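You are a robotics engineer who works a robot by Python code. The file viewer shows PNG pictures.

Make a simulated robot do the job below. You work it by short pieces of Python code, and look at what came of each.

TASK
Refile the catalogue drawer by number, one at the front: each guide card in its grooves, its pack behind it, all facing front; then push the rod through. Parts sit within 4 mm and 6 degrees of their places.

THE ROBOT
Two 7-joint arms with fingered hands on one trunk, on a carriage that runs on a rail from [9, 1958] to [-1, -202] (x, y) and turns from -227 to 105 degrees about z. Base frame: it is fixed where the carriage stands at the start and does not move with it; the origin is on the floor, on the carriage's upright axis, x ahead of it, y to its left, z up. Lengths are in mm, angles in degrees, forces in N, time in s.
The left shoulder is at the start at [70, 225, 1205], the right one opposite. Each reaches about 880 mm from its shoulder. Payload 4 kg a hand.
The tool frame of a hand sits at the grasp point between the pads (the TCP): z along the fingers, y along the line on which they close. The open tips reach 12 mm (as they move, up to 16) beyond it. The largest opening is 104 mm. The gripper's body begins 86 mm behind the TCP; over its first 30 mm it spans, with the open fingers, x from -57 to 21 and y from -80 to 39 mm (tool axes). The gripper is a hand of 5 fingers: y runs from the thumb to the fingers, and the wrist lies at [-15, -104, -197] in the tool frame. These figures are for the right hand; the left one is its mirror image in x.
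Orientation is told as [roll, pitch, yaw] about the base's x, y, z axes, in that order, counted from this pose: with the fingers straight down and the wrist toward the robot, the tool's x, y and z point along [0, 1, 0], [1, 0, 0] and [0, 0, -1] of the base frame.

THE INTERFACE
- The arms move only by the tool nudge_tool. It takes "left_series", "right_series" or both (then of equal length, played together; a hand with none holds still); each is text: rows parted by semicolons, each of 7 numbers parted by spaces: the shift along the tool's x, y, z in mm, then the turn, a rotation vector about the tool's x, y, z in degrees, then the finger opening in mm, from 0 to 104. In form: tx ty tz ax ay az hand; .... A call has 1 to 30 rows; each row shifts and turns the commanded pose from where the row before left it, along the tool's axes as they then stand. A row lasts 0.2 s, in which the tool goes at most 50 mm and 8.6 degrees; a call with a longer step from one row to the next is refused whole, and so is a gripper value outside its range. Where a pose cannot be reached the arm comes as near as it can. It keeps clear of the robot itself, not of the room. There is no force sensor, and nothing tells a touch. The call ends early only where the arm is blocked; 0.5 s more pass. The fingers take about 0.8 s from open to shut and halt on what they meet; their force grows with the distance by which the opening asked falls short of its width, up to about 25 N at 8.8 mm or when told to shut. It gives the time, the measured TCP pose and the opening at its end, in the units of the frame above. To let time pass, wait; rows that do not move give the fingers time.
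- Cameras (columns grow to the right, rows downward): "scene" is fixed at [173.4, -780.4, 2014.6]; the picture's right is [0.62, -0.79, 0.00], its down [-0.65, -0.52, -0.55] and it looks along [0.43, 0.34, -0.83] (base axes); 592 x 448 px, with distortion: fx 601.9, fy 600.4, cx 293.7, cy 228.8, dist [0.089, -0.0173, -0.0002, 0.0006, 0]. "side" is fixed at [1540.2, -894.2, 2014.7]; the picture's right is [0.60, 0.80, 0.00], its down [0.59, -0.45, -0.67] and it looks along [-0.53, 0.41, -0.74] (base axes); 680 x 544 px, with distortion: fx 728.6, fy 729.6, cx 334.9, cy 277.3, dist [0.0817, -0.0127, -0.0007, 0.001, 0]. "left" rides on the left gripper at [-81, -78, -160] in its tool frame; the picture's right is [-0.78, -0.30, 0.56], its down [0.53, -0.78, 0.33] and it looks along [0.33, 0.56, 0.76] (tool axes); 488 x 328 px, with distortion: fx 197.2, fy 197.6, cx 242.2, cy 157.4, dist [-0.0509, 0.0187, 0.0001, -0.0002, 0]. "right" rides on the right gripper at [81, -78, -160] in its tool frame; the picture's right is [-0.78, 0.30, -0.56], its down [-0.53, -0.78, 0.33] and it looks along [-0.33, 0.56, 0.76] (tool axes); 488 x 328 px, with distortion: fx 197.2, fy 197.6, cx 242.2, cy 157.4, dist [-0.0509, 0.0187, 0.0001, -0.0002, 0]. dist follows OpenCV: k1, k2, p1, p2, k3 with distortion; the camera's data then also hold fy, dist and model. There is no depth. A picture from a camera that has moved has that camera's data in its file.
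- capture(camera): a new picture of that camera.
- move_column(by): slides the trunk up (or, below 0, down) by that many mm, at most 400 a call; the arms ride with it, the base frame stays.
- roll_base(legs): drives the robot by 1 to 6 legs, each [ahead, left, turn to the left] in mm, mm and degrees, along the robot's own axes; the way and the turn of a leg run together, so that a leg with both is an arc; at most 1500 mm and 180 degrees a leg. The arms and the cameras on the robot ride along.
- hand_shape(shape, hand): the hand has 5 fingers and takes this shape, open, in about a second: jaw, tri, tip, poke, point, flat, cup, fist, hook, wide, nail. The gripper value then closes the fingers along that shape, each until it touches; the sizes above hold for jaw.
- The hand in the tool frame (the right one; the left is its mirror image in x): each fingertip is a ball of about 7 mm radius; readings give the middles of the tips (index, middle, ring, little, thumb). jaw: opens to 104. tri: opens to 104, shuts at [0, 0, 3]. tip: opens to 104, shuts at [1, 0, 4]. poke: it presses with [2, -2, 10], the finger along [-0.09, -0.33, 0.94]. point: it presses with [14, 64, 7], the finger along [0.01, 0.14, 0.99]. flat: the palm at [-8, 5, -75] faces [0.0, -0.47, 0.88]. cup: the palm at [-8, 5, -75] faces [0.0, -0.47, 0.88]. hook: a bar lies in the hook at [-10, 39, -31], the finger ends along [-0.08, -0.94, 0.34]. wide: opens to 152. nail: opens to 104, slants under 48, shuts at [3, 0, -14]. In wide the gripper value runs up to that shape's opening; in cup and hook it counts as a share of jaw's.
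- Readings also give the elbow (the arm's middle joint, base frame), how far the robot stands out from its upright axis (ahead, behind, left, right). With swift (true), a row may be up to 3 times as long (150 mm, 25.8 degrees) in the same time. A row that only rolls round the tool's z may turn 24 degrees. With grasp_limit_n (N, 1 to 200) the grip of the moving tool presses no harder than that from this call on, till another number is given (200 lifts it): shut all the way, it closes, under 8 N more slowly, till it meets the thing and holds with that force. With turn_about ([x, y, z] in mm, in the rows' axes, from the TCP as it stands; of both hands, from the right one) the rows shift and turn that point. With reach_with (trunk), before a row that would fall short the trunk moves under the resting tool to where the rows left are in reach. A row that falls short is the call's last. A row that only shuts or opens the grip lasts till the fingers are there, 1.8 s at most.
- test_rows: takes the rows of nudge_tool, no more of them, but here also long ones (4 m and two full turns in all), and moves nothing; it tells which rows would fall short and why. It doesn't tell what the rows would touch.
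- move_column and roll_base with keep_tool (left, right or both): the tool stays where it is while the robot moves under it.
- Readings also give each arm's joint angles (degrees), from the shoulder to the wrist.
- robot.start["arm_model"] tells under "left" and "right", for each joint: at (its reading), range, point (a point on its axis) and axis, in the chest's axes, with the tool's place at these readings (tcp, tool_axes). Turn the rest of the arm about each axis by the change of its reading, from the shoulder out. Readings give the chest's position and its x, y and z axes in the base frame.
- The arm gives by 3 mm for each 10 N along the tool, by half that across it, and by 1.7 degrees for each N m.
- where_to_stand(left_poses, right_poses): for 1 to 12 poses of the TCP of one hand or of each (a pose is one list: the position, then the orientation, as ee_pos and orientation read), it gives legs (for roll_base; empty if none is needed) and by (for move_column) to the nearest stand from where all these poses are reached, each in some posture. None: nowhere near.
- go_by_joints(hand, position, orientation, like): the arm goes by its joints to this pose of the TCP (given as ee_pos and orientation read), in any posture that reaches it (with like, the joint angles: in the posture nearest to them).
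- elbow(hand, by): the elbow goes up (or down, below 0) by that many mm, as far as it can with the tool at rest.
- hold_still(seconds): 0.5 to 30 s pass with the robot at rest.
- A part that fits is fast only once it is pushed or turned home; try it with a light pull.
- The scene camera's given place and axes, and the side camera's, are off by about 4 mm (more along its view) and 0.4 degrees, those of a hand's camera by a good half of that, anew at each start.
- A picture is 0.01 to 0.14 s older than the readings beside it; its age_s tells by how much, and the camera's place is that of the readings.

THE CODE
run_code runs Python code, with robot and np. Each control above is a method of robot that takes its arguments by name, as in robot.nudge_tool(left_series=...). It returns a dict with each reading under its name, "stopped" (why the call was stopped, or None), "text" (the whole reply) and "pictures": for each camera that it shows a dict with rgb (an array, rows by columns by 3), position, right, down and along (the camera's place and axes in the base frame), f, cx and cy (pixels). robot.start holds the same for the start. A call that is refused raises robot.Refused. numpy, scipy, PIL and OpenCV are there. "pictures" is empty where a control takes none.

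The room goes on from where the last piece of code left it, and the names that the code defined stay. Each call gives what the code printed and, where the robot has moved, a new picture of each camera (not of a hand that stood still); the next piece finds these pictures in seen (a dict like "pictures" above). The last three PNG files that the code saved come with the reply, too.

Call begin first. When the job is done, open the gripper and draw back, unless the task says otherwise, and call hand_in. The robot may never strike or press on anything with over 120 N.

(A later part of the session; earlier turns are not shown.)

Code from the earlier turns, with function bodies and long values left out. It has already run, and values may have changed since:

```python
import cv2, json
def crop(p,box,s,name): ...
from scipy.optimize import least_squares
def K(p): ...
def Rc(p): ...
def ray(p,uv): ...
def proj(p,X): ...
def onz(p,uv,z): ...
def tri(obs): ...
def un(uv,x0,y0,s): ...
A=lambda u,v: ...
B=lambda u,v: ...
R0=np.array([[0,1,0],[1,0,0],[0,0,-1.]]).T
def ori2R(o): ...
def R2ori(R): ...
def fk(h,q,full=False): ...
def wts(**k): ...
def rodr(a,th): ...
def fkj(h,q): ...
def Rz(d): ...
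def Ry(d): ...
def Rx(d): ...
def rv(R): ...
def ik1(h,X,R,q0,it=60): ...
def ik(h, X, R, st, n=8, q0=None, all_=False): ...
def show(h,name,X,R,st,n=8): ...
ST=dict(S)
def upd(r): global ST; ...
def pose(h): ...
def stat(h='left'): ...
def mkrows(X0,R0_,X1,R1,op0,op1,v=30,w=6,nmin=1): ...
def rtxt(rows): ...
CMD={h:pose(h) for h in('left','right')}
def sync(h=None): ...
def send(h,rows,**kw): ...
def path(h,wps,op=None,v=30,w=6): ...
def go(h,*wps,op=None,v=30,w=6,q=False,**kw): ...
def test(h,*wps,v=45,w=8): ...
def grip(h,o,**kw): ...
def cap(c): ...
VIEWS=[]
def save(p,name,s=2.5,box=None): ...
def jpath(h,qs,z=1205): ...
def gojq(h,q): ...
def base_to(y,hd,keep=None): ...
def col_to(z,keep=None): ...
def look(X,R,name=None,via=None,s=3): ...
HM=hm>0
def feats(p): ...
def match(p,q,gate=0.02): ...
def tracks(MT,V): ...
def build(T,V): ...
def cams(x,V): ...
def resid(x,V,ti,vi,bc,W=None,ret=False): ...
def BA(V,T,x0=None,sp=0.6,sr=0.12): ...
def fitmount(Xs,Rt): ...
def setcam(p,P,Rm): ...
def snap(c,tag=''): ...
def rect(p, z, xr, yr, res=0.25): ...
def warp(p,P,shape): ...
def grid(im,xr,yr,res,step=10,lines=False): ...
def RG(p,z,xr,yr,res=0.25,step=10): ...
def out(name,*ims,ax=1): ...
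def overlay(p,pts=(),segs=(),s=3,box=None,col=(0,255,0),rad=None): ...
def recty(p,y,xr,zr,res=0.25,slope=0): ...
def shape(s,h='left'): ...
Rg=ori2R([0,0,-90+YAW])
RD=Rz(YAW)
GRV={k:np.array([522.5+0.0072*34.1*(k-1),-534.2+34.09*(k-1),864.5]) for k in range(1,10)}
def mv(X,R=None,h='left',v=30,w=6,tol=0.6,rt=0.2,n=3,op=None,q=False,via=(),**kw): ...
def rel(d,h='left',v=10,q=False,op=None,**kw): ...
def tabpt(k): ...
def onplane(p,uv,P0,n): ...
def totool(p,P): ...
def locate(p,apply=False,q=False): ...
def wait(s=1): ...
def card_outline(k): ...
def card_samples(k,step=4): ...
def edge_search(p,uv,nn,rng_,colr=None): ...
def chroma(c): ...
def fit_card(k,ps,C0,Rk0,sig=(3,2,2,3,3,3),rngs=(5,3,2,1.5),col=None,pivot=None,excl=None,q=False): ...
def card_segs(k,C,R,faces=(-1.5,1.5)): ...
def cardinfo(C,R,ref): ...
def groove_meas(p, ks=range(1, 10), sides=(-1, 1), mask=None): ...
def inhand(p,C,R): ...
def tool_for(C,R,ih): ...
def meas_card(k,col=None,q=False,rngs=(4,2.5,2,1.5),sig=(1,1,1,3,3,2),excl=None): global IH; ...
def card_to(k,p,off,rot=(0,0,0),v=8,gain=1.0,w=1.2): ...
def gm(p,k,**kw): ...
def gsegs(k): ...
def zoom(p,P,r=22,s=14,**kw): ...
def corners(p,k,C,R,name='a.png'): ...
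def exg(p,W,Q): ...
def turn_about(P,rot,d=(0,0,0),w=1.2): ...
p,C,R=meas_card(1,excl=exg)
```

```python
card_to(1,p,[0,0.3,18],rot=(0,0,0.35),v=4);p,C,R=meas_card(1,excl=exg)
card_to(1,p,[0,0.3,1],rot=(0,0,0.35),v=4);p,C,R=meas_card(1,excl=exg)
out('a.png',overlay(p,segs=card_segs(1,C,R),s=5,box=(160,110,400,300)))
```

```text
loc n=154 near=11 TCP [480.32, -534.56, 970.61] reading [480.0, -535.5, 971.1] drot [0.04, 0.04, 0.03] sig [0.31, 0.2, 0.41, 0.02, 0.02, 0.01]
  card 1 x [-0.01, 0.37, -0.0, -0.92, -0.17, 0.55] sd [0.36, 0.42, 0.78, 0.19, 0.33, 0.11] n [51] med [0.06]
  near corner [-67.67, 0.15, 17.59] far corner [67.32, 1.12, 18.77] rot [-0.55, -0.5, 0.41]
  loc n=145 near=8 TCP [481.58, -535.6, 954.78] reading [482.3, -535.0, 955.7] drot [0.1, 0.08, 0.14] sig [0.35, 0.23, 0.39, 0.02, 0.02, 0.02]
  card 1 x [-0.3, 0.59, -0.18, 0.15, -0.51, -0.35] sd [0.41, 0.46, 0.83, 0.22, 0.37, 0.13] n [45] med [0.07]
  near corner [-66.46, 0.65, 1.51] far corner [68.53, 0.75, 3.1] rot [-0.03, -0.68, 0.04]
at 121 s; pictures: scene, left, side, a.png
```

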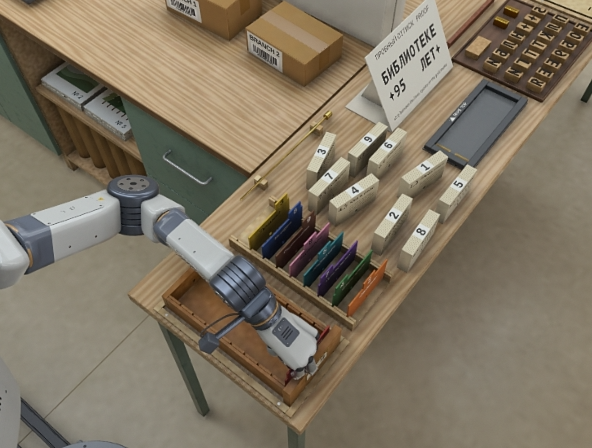

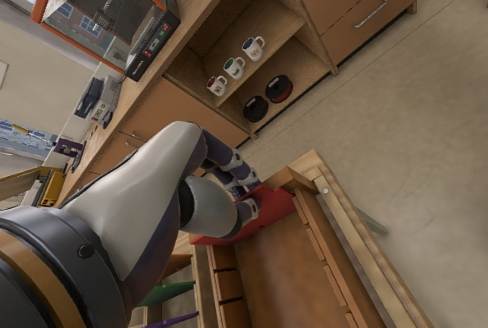

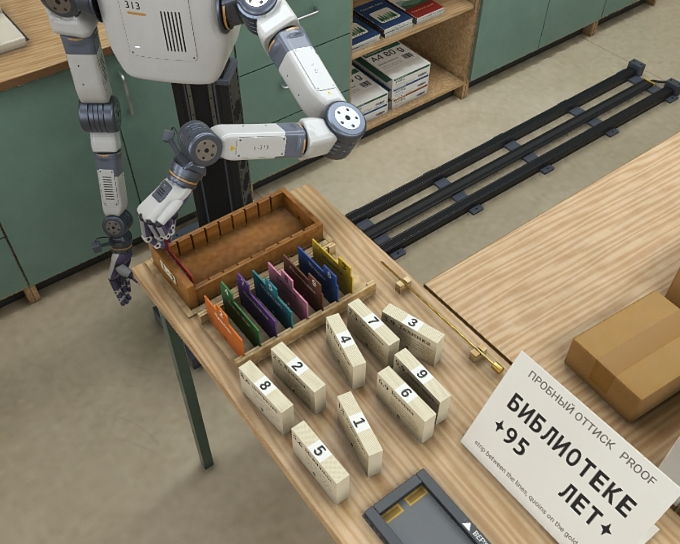

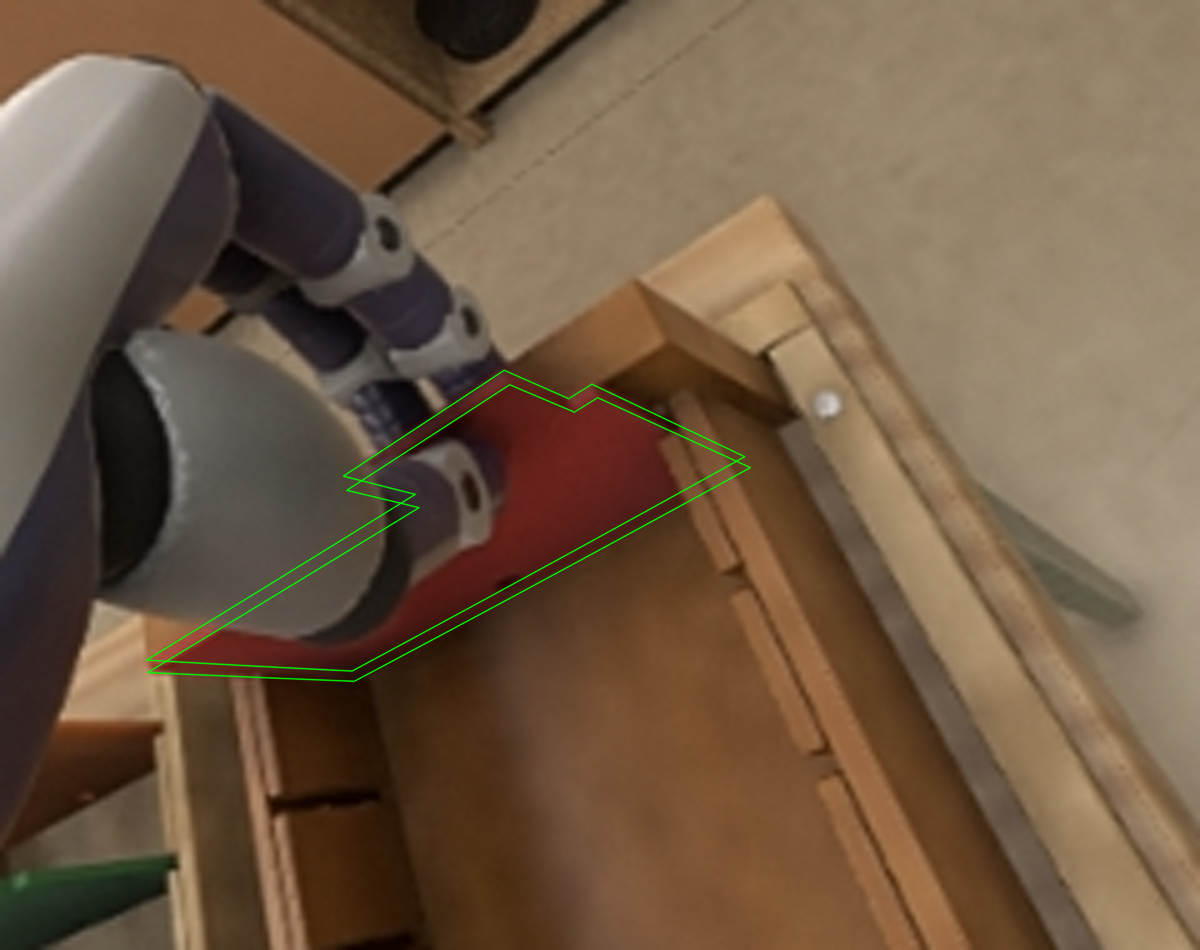

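```python
rel([-0.8,0,-2],v=2,q=True);wait(1);p,C,R=meas_card(1,excl=exg)
grip('left',16);wait(0.5)
rel([0,0,30],v=8,q=True)
mv([575,-470,1000],Rg,n=0);wait(1)
p=snap('left');p['held']=False;locate(p,True)
C,R=fit_card(1,[p],GRV[1],RD,sig=(2,1,1,1,1,1),rngs=(3,2,1.5,1.5),excl=exg);cardinfo(C,R,GRV[1])
out('a.png',overlay(p,segs=card_segs(1,C,R),s=5,box=(200,60,440,250)))
out('b.png',recty(p,GRV[1][1]+1.5,(435,615),(850,975),0.2,-0.0065))
```

```text
loc n=145 near=11 TCP [481.51, -535.82, 954.2] reading [482.0, -535.8, 955.3] drot [0.06, 0.02, 0.09] sig [0.32, 0.19, 0.4, 0.02, 0.02, 0.02]
  card 1 x [0.23, 0.16, -0.02, 0.27, 0.97, 0.0] sd [0.5, 0.59, 0.99, 0.43, 0.44, 0.13] n [42] med [0.1]
  near corner [-67.66, 0.72, 1.31] far corner [67.33, 0.97, 0.76] rot [0.08, 0.23, 0.1]
opening 19.3
left t=127 [ 574.  -470.8  998.7] [ -0.5  -0.3 -90.3] open 20.0 q [ 59.  50. -47.  97.  77. -72.  -8.] elb [ 533.  -64. 1096.] base [1.2, -200.5, -46.2] chest z 1203.7
   err [-1.  -0.8 -1.3] [-0.3, 0.5, 0.08]
  loc n=226 near=55 TCP [572.41, -470.19, 998.25] reading [572.5, -470.2, 999.3] drot [0.03, 0.06, 0.12] sig [0.11, 0.1, 0.22, 0.01, 0.01, 0.01]
  card 1 x [0.74, 0.77, -2.86, -1.37, 1.43, -0.33] sd [0.13, 0.42, 0.62, 0.12, 0.4, 0.24] n [77] med [0.12]
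  near corner [-68.89, -1.13, -2.18] far corner [66.06, -1.95, -5.5] rot [-1.38, 1.42, -0.33]
at 128 s; pictures: scene, left, side, a.png, b.png
```

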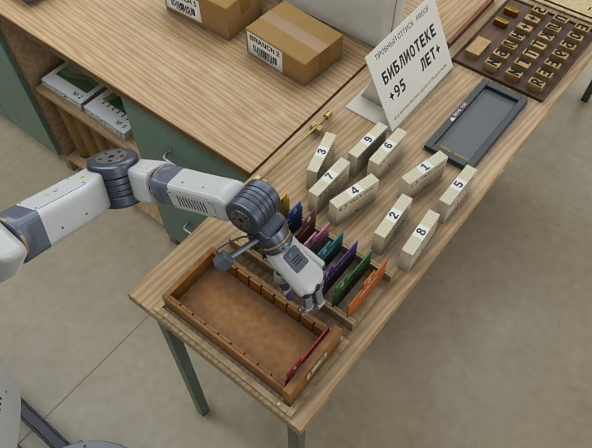

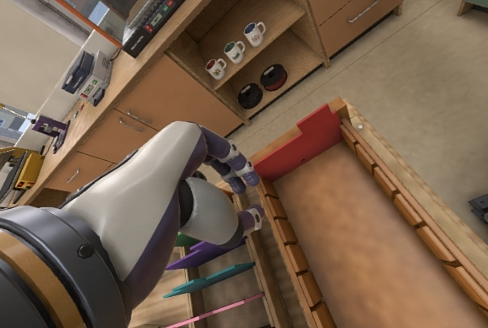

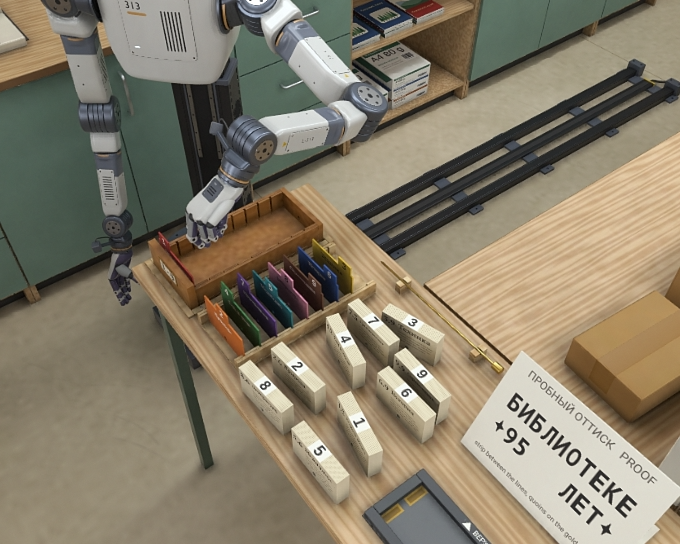

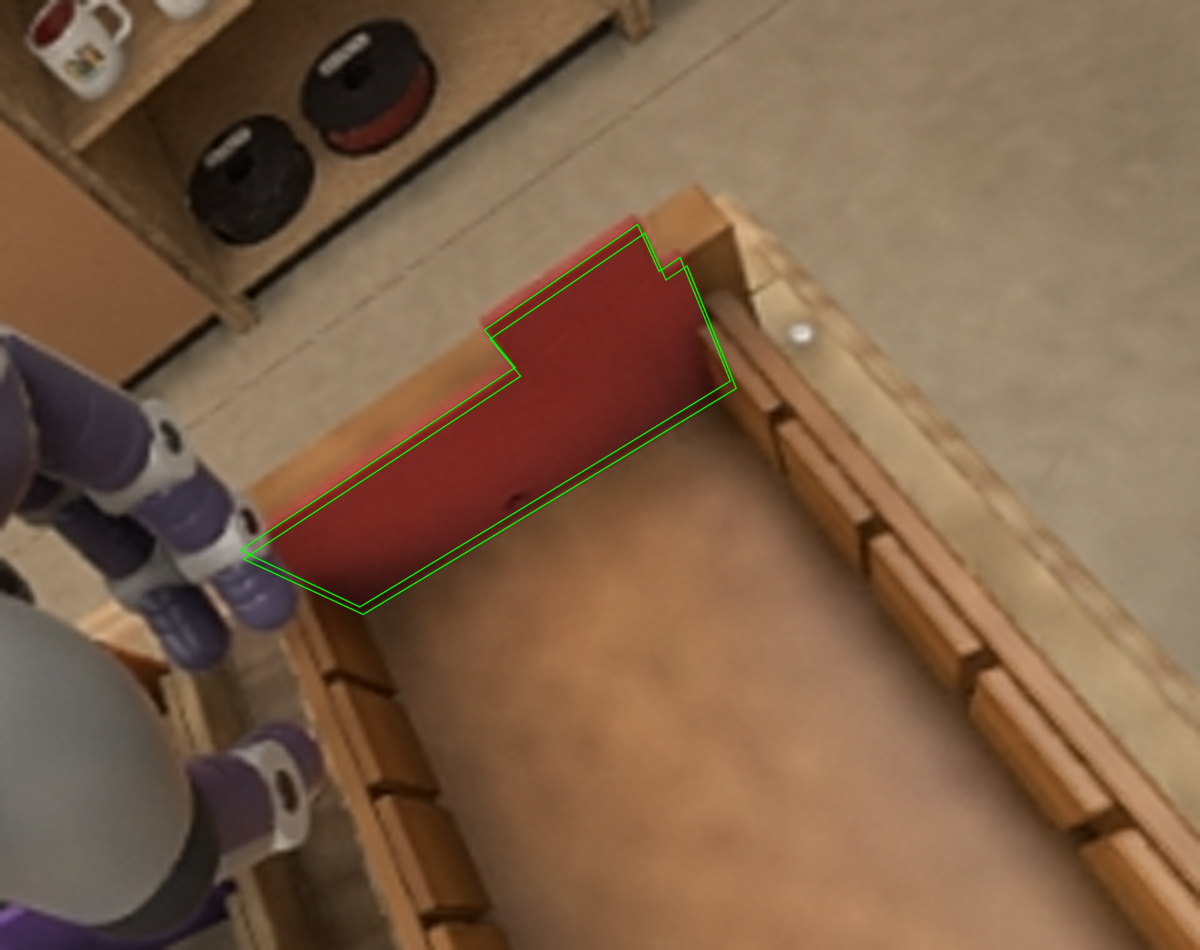

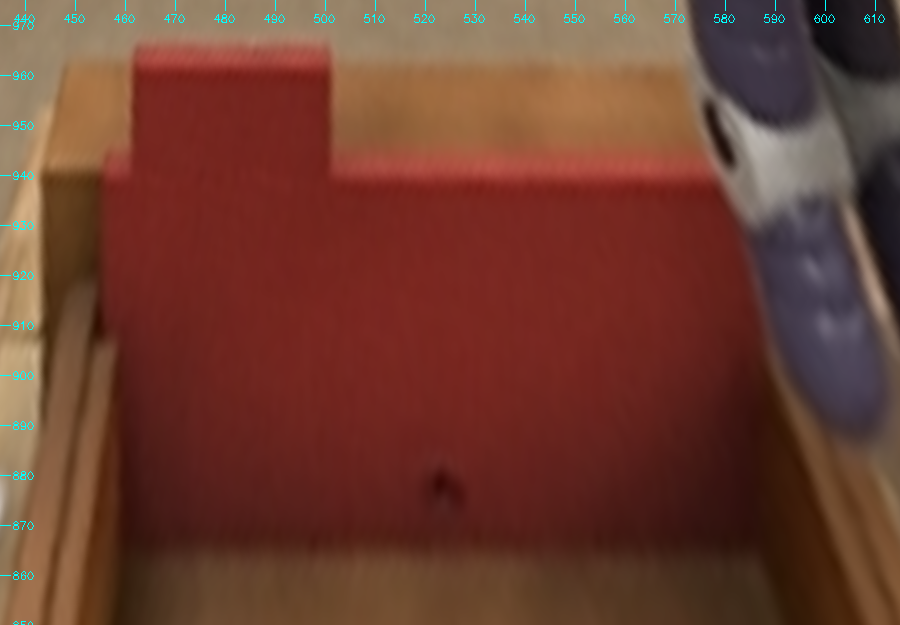

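```python
mv([750,-330,1070],ori2R([0,0,-30]),n=0,via=[([600,-450,1070],Rg)])
base_to(-200,-76,keep='left');col_to(1160,keep='left')
shape('jaw')
PV=[]
def lookp(X,R,name=None):
    sync('left');p=look(X,R,name);locate(p,True);PV.append(p);return p
lookp([930,-300,1010],ori2R([0,0,0]),'a.png')
lookp([900,-420,1010],ori2R([0,0,-10]),'b.png')
```

```text
left t=131 [ 752.6 -327.3 1070.2] [  0.1   0.1 -29.9] open 20.0 q [ 66.  64. -46.  90.  58. -82.  34.] elb [ 531.    0. 1150.] base [1.2, -200.5, -46.2] chest z 1203.7
   err [2.6 2.7 0.2] [0.14, 0.04, 0.1]
[]
left t=136 [ 752.1 -324.7 1069.5] [  0.    0.2 -29.7] open 20.0 q [ 57. 124. -66. 103.  85. -51.  37.] elb [ 482.   -4. 1305.] base [-4.0, -197.2, -75.3] chest z 1203.7
left t=137 [ 752.1 -323.7 1070.2] [  0.    0.1 -29.7] open 20.0 q [ 57. 124. -59. 101.  89. -57.  34.] elb [ 480.   -0. 1268.] base [-4.0, -197.2, -75.3] chest z 1160.4
jaw 101.6 [[-6.6, 55.8, 4.2], [11.5, 58.4, 5.1], [27.9, 53.9, 1.6], [44.6, 47.9, -15.1], [0.3, -57.9, 1.7]]
left t=140 [ 929.5 -299.7 1010.5] [ 0.1  0.  -0.2] open 102.7 q [ 45.  99. -48.  58.  73. -63.  42.] elb [ 558. -108. 1198.] base [-4.0, -197.2, -75.3] chest z 1160.4
  loc n=87 near=2 TCP [928.78, -300.59, 1010.12] reading [929.5, -299.7, 1010.5] drot [0.01, 0.26, 0.0] sig [0.31, 0.3, 0.45, 0.03, 0.05, 0.03]
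left t=142 [ 901.4 -420.4 1009.8] [-0.1 -0.1 -9.7] open 102.7 q [ 52.  84. -35.  58.  56. -72.  38.] elb [ 571. -170. 1148.] base [-4.0, -197.2, -75.3] chest z 1160.4
  loc n=69 near=1 TCP [900.92, -419.72, 1009.24] reading [901.4, -420.4, 1009.8] drot [0.04, 0.06, 0.02] sig [0.38, 0.37, 0.53, 0.03, 0.05, 0.03]
at 142 s; pictures: scene, right, left, side, a.png, b.png
```

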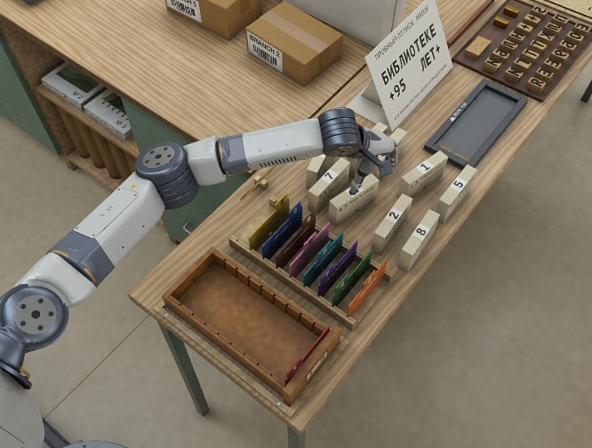

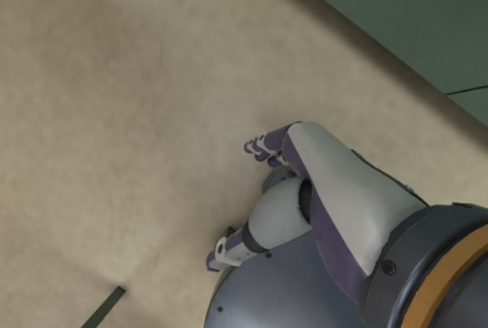

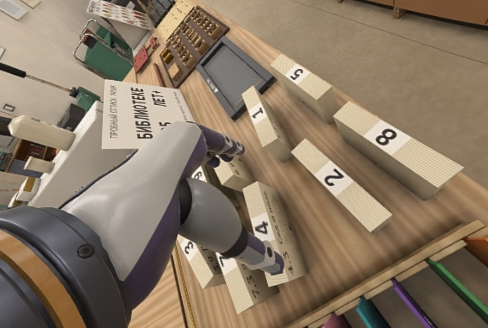

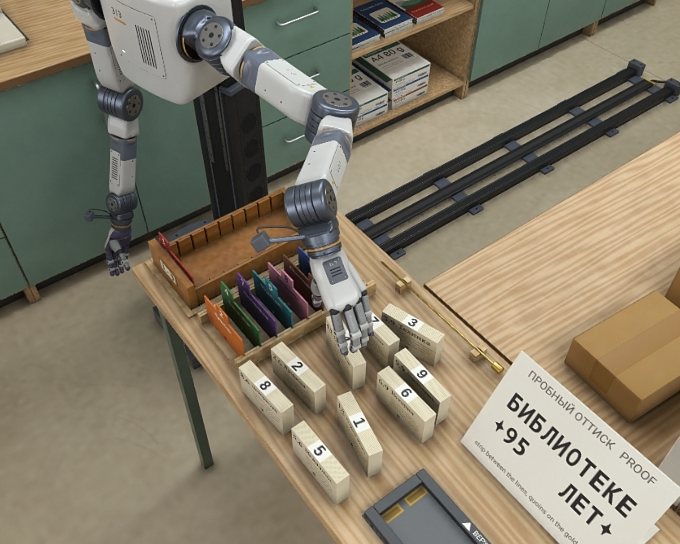

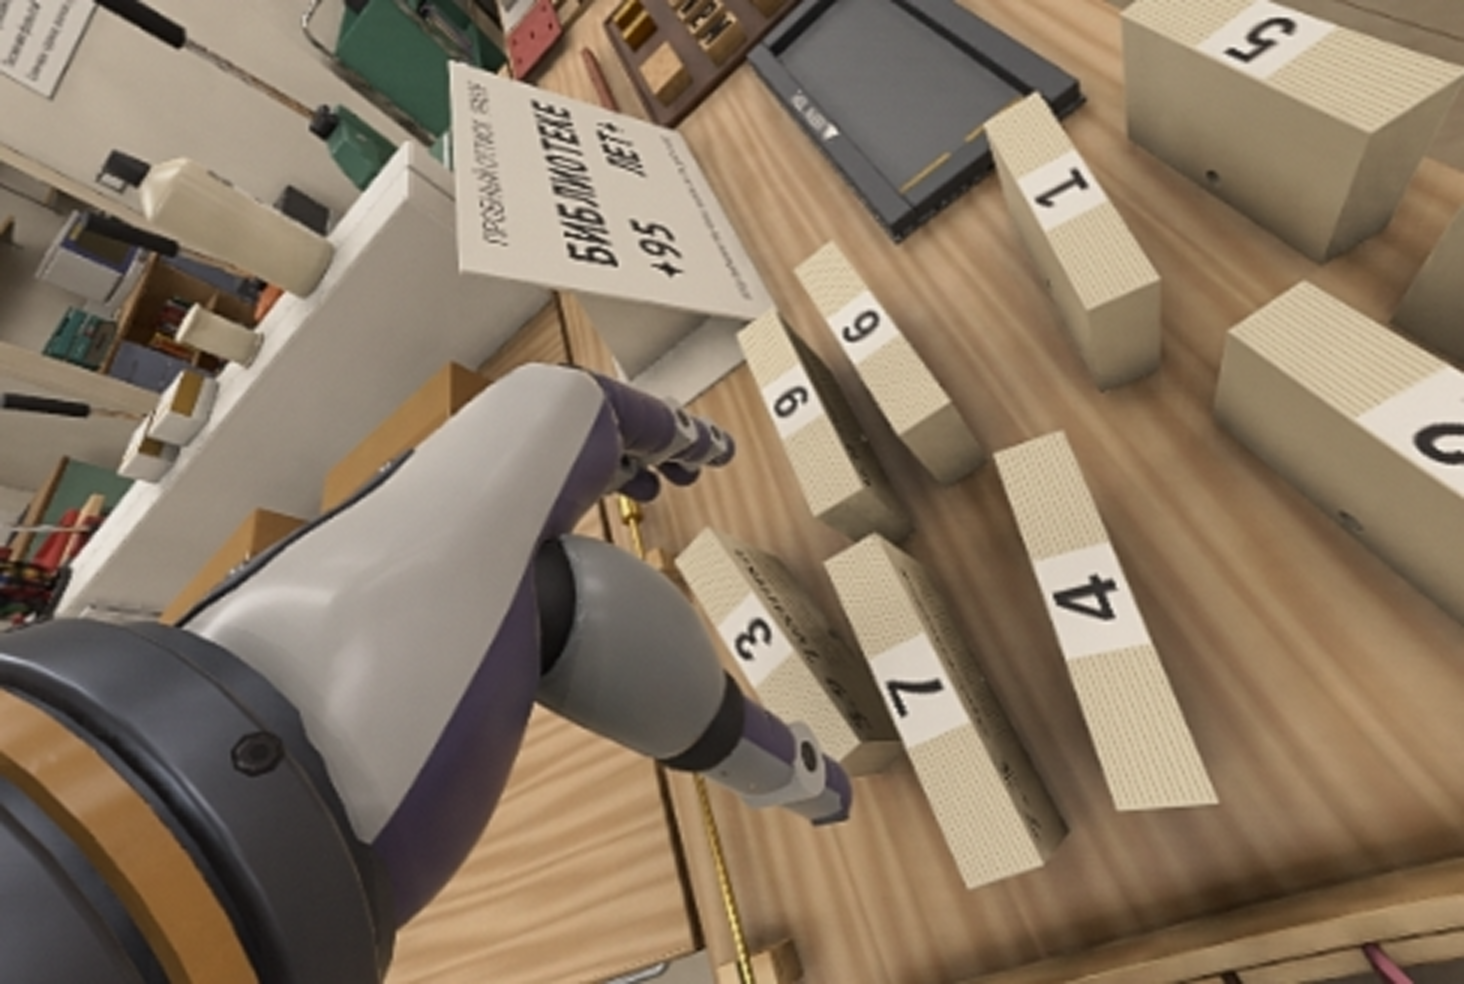

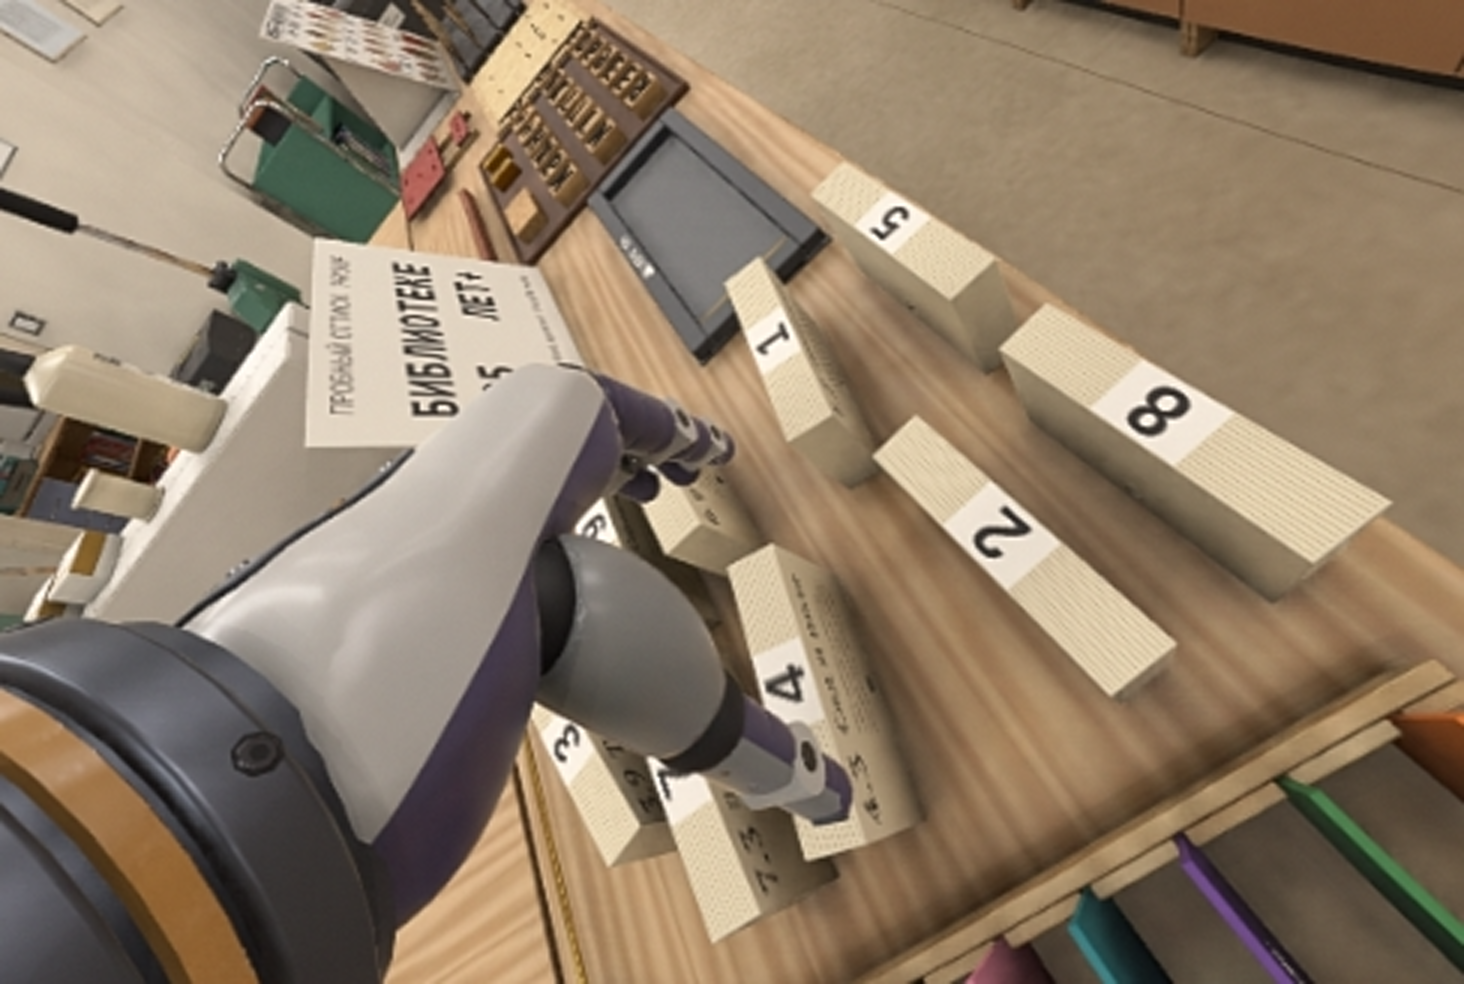

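```python
xr,yr=(810,1140),(-590,-200)
out('a.png',*[RG(p,934.5,xr,yr,0.45,20) for p in PV[:2]])
def box_edges(d):
    L,Tk,H=d;E=[]
    for ax in range(3):
        o=[i for i in range(3) if i!=ax]
        for s1 in(-1,1):
            for s2 in(-1,1):
                a=np.zeros(3);a[o[0]]=s1;a[o[1]]=s2;b=a.copy();a[ax]=-1;b[ax]=1
                n1=np.eye(3)[o[0]]*s1;n2=np.eye(3)[o[1]]*s2;E.append((a,b,n1,n2))
    return E
def boxpt(u,d): return np.array(u)*np.array(d)/2+[0,0,d[2]/2]
def box_segs(C,R,d): return [(C+R@boxpt(a,d),C+R@boxpt(b,d)) for a,b,_,_ in box_edges(d)]
def hit_box(o,W,C,R,d,m=0.0):
    ol=R.T@(o-C)-[0,0,d[2]/2];dl=(W-o)@R;h=np.array(d)/2+m
    with np.errstate(divide='ignore',invalid='ignore'):
        t1=(-h-ol)/dl;t2=(h-ol)/dl
    tn=np.minimum(t1,t2).max(1);tf=np.maximum(t1,t2).min(1);return (tn<tf)&(tn<0.995)&(tf>0)
def fit_box(ps,C0,Rk0,d0,sig=(4,4,.05,.02,.02,3),sd=(.01,.01,.01),rngs=(4,2.5,1.5,1.5),occ=(),mask=None,excl=None,q=False,pv=(0,0,0),bottom=False):
    U=[];Tn=[];N1=[];N2=[]
    for a,b,n1,n2 in box_edges(d0):
        if a[2]==-1 and b[2]==-1 and not bottom: continue
        L=np.linalg.norm(boxpt(a,d0)-boxpt(b,d0))
        for s in np.linspace(3.5/L,1-3.5/L,max(3,int(L/4))): U.append(a+(b-a)*s);Tn.append((b-a)/2);N1.append(n1);N2.append(n2)
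    U,Tn,N1,N2=map(np.array,(U,Tn,N1,N2));x=np.zeros(9);sg=np.r_[sig,sd];pv=np.array(pv,float)
    def P_(x):
        R=cv2.Rodrigues(np.radians(x[3:6]))[0]@Rk0;return C0+Rk0@pv+x[:3]-R@pv,R,np.array(d0)+x[6:]
    for it,rg in enumerate(rngs):
        C,R,d=P_(x);obs=[]
        for p in ps:
            W=C+boxpt(U,d)@R.T;v=p['position']-W;v/=np.linalg.norm(v,axis=1)[:,None]
            c1=np.sum(v*(N1@R.T),1);c2=np.sum(v*(N2@R.T),1);ok=((c1>0)|(c2>0))&(np.minimum(np.abs(c1),np.abs(c2))>0.07)
            Xc=(W-p['position'])@Rc(p).T;ok&=(Xc[:,2]>0)&(np.hypot(Xc[:,0],Xc[:,1])<2*Xc[:,2])
            uv=proj(p,W);tv=proj(p,W+Tn@R.T)-uv;tv/=np.linalg.norm(tv,axis=1)[:,None];nn=np.c_[-tv[:,1],tv[:,0]]
            h,w=p['rgb'].shape[:2];ok&=(uv[:,0]>4)&(uv[:,0]<w-5)&(uv[:,1]>4)&(uv[:,1]<h-5);ui=np.clip(uv.round(),0,[w-1,h-1]).astype(int)
            if p['cam']=='left': ok&=~(p.get('mask',HM) if mask is None else mask)[ui[:,1],ui[:,0]]
            for b in occ: ok&=~hit_box(p['position'],W,*b,m=1.5)
            if excl is not None: ok&=~excl(p,W,boxpt(U,d))
            if not ok.any(): continue
            dd,m=edge_search(p,uv[ok],nn[ok],rg if p['cam']=='left' else max(1.2,rg*.6));o2=m>4
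            obs.append((p,U[ok][o2],(uv[ok]+nn[ok]*dd[:,None])[o2],nn[ok][o2]))
        obs=[o for o in obs if len(o[1])]
        def rs(x):
            C,R,d=P_(x);return [np.sum((proj(p,C+boxpt(Ul,d)@R.T)-uv)*nn,1) for p,Ul,uv,nn in obs]
        def fun(x):
            r=np.concatenate(rs(x))/(0.3 if it>1 else 1);return np.r_[np.sign(r)*np.sqrt(2*np.log1p(r*r/2)),x/sg]
        s=least_squares(fun,x,x_scale=sg);x=s.x
    C,R,d=P_(x)
    if not q: print('  box',C.round(1),'rot',np.degrees(rv(R)).round(2).tolist(),'d',d.round(1),'sd',np.sqrt(np.diag(np.linalg.inv(s.jac.T@s.jac)))[:6].round(2).tolist(),'n',[len(r) for r in rs(x)],'med',[round(float(np.median(np.abs(r))),2) for r in rs(x)])
    return C,R,d
```

```text
at 142 s; pictures: a.png
```

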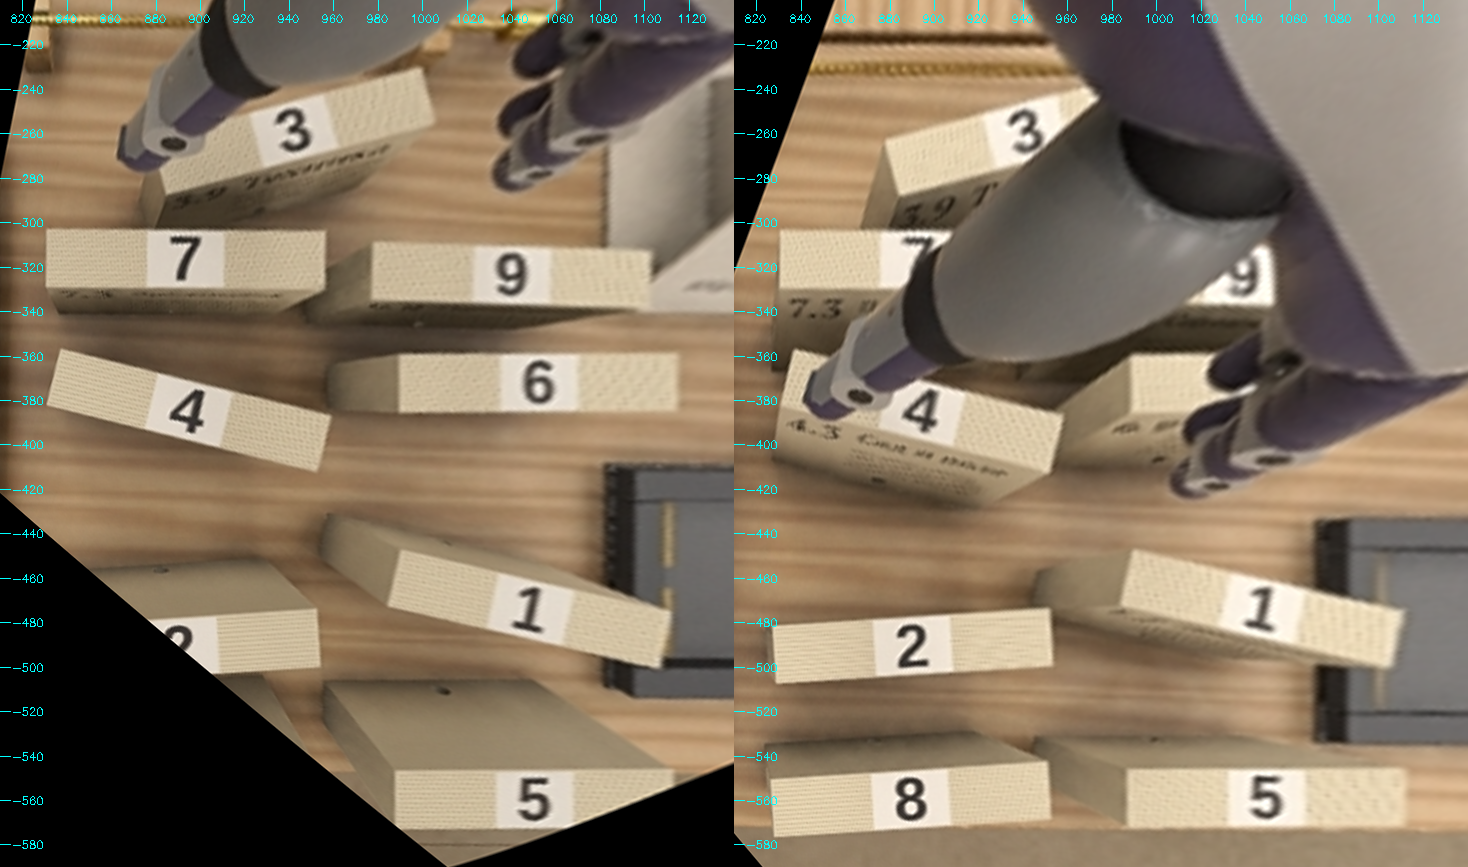

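```python
ZT=859.5;PD=np.array([125,26.2,75.])
PK={1:(1048,-474,-12.5),2:(891,-490.5,3.6),3:(941.5,-259,15.5),4:(894.5,-384.5,-14),5:(1049.5,-559.5,0),6:(1052,-372,0.5),7:(893.5,-316.5,0),8:(889.5,-559,3.5),9:(1040,-323.5,-2)}
PK={k:(np.array([v[0],v[1],ZT]),Rz(v[2])) for k,v in PK.items()}
def others(k): return [(C,R,PD) for j,(C,R) in PK.items() if j!=k]
for k in PK:
    print(k,end='');C,R,d=fit_box(PV+[VIEWS[7],VIEWS[8]],*PK[k],PD,sd=(1,1,1),occ=others(k),rngs=(2.5,1.5,1.5,1.2));PK[k]=(C,R)
segs=sum([box_segs(*PK[k],PD) for k in PK],[])
out('a.png',overlay(PV[0],segs=segs,s=4,box=(200,0,488,310)))
out('b.png',overlay(snap('side'),segs=segs,s=4,box=(220,280,470,520)))
```

```text
1  box [1047.7 -473.7  859.5] rot [0.01, -0.0, -13.15] d [125.3  26.3  75.1] sd [0.16, 0.06, 0.05, 0.02, 0.02, 0.04] n [117, 112, 62, 81] med [0.15, 0.15, 0.19, 0.11]
2  box [ 890.9 -490.3  859.5] rot [0.0, -0.01, 3.59] d [124.7  26.2  75. ] sd [0.07, 0.05, 0.05, 0.02, 0.02, 0.04] n [52, 37, 122, 124] med [0.45, 0.09, 0.11, 0.14]
3  box [ 942.1 -258.5  859.5] rot [0.0, 0.0, 15.01] d [126.2  26.3  74.4] sd [0.17, 0.23, 0.05, 0.02, 0.02, 0.09] n [71, 57, 12] med [0.1, 0.09, 0.26]
4  box [ 894.5 -384.5  859.5] rot [0.0, 0.0, -14.07] d [125.   26.2  75.4] sd [0.1, 0.06, 0.05, 0.02, 0.02, 0.07] n [33, 58, 12, 68] med [0.08, 0.12, 0.2, 0.07]
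5  box [1048.9 -558.7  859.5] rot [-0.0, -0.0, 0.27] d [123.9  26.2  75.8] sd [0.13, 0.08, 0.05, 0.02, 0.02, 0.05] n [98, 113, 110] med [0.1, 0.15, 0.25]
6  box [1051.5 -372.   859.5] rot [0.0, 0.0, 0.26] d [125.5  26.   75.2] sd [0.21, 0.06, 0.05, 0.02, 0.02, 0.07] n [12, 37, 90, 52] med [0.26, 0.11, 0.05, 0.06]
7  box [ 893.3 -316.8  859.5] rot [-0.01, 0.01, -0.26] d [125.4  26.1  75.4] sd [0.08, 0.06, 0.05, 0.02, 0.02, 0.05] n [107, 30, 61, 13] med [0.18, 0.19, 0.13, 0.08]
8  box [ 889.8 -559.6  859.5] rot [-0.0, -0.0, 3.65] d [124.6  26.2  74.5] sd [0.12, 0.08, 0.05, 0.02, 0.02, 0.05] n [14, 85, 2, 112] med [0.14, 0.08, 0.47, 0.12]
9  box [1039.5 -323.7  859.5] rot [0.0, 0.0, -1.58] d [125.1  26.3  75.1] sd [0.34, 0.09, 0.05, 0.02, 0.02, 0.07] n [113, 2, 29] med [0.09, 0.14, 0.07]
at 142 s; pictures: a.png, b.png
```

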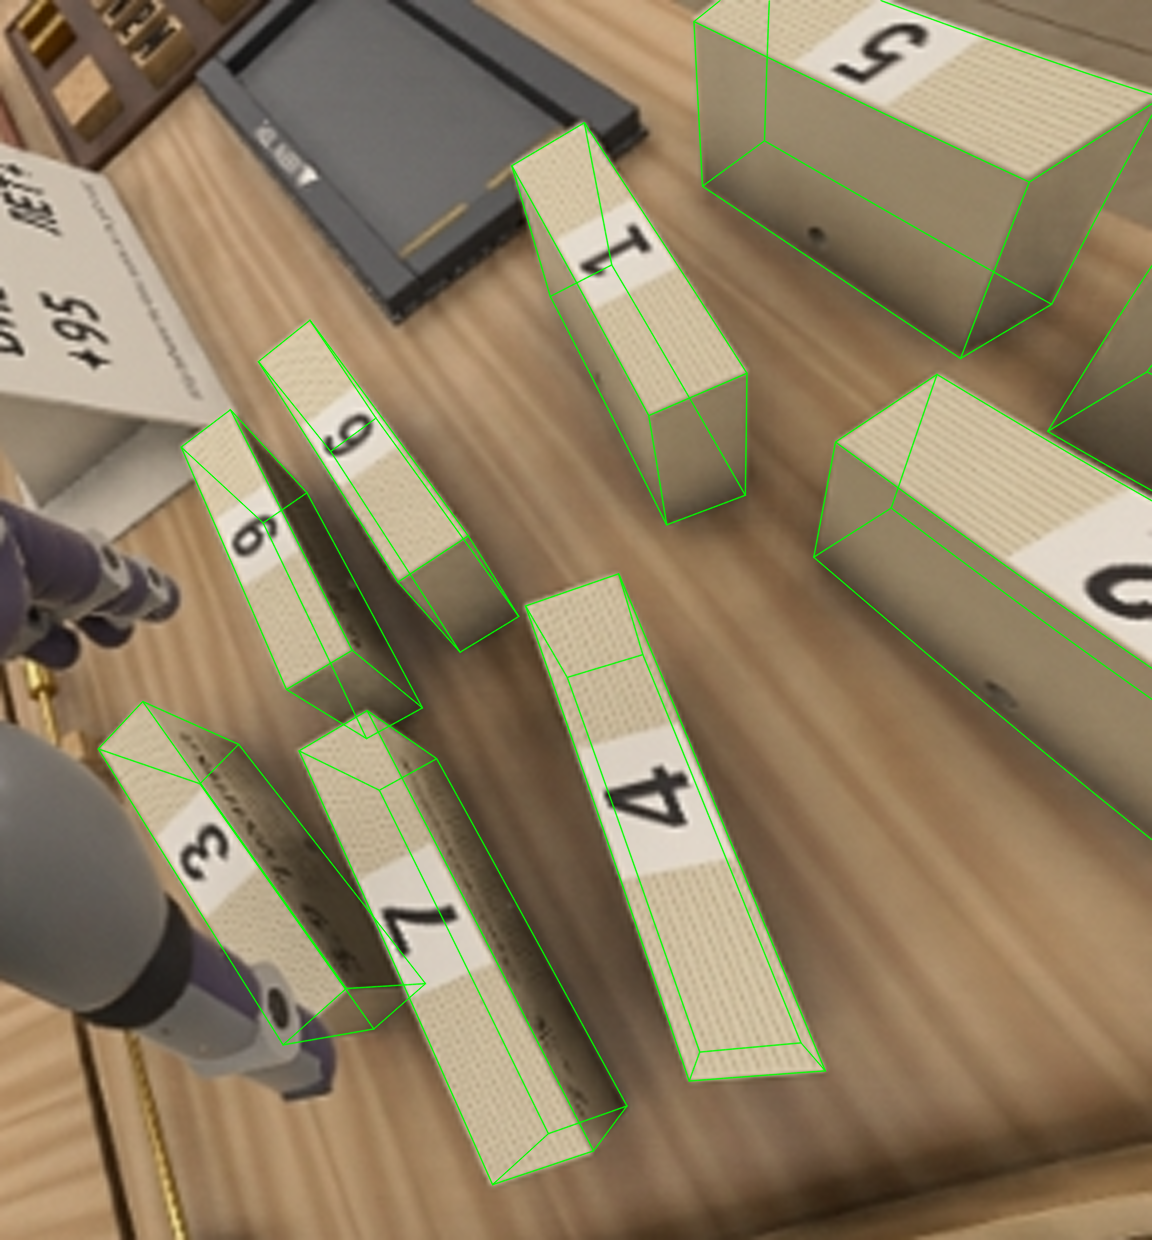

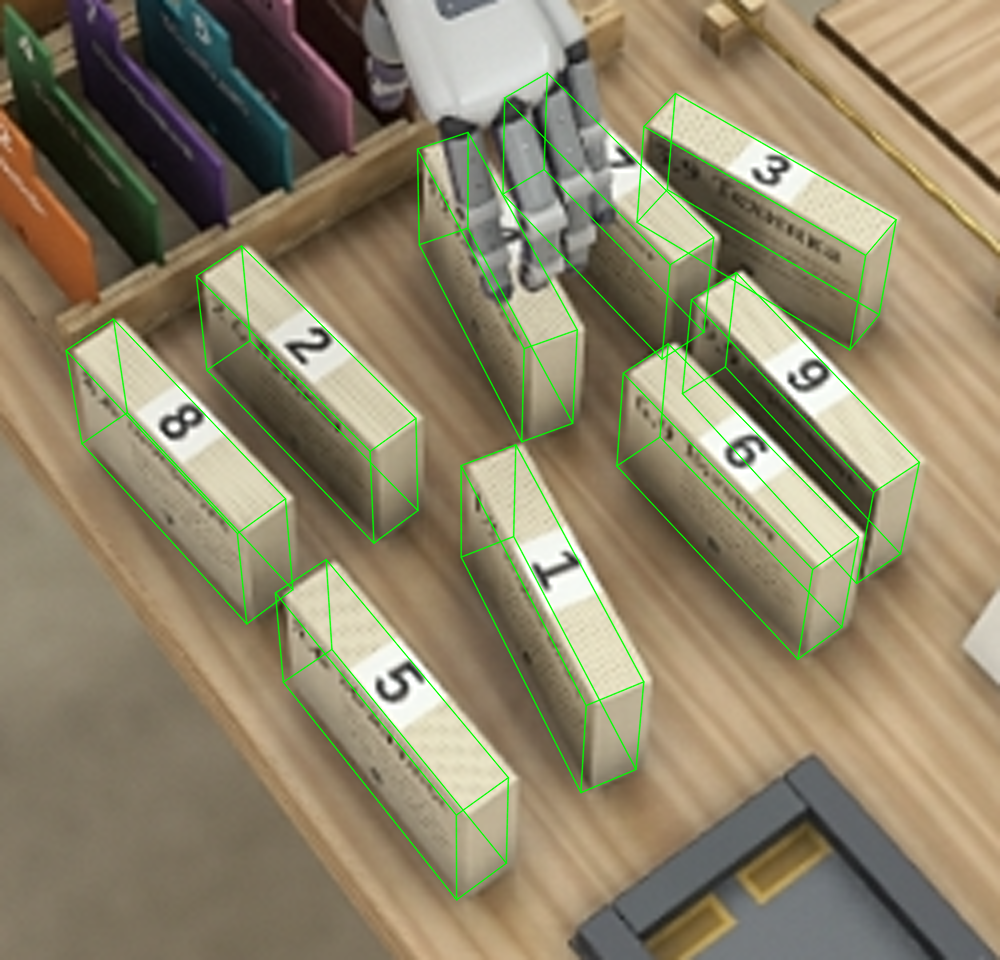

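```python
def yawof(R): return np.degrees(np.arctan2(R[1,0],R[0,0]))
def wide_pose(C,R,pitch=0,dz=59,off=1.5):
    Rt=R@Ry(-pitch)@R0;return C+R@np.array([0,-off,dz]),Rt
def fine(X,R,n=2,tol=0.7,q=False):
    for i in range(n+1):
        wait(1.0);p=snap('left');locate(p,True,q=True);e=X-p['X'];er=np.degrees(rv(R@p['R'].T))
        if i==n or (np.abs(e).max()<tol and np.abs(er).max()<0.35): break
        if np.linalg.norm(e)>8: print('LARGE',e);break
        CMD['left']=(p['X'],p['R']);go('left',(X,R),q=True,v=5)
    if not q: stat('left');print('   vis err',(-e).round(1),(-er).round(2).tolist())
    return p
shape('wide');grip('left',137)
X,R=wide_pose(*PK[2]);print(X)
sync('left');test('left',(X+[0,0,90],R),(X,R))
go('left',(X+[0,0,90],R),(X+[0,0,32],R),v=20);p=fine(X+[0,0,32],R);print(ST['left_fingertips'])
out('a.png',overlay(p,segs=box_segs(*PK[2],PD),s=4,box=(150,80,420,328)))
out('b.png',overlay(cap('side'),s=6,box=(240,290,380,440)),overlay(cap('scene'),s=6,box=(340,130,460,280)))
```

```text
wide 149.2 [[-6.1, 81.6, -12.9], [10.5, 81.6, -12.3], [28.1, 82.6, -14.5], [44.2, 73.5, -31.5], [-1.0, -83.2, -13.7]]
opening 135.3
[ 890.9 -491.8  918.5]
every row is in reach
left fingertips at the last pose, as now bent (base frame): [[965.0, -493.0, 926.0], [965.0, -476.0, 925.0], [965.0, -459.0, 929.0], [959.0, -443.0, 950.0], [816.0, -496.0, 926.0]]
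left t=146 [ 891.  -492.6  951.3] [0.1 0.  3.4] open 136.5 q [ 58.  68. -36.  50.  36. -77.  54.] elb [ 567. -256. 1099.] base [-4.0, -197.2, -75.3] chest z 1160.4
   err [ 0.1 -0.8  0.8] [ 0.1  0.  -0.2]
left t=150 [ 890.3 -491.5  950.8] [ 0.5 -0.2  3.8] open 136.5 q [ 58.  68. -36.  50.  36. -78.  54.] elb [ 569. -256. 1100.] base [-4.0, -197.2, -75.3] chest z 1160.4
   vis err [-0.7  0.5 -0.5] [0.46, -0.06, 0.23]
[[-5.9, 75.0, -7.6], [11.3, 75.1, -6.9], [28.0, 76.0, -9.6], [43.8, 70.4, -30.7], [0.0, -76.1, -8.2]]
at 150 s; pictures: scene, left, side, a.png, b.png
```

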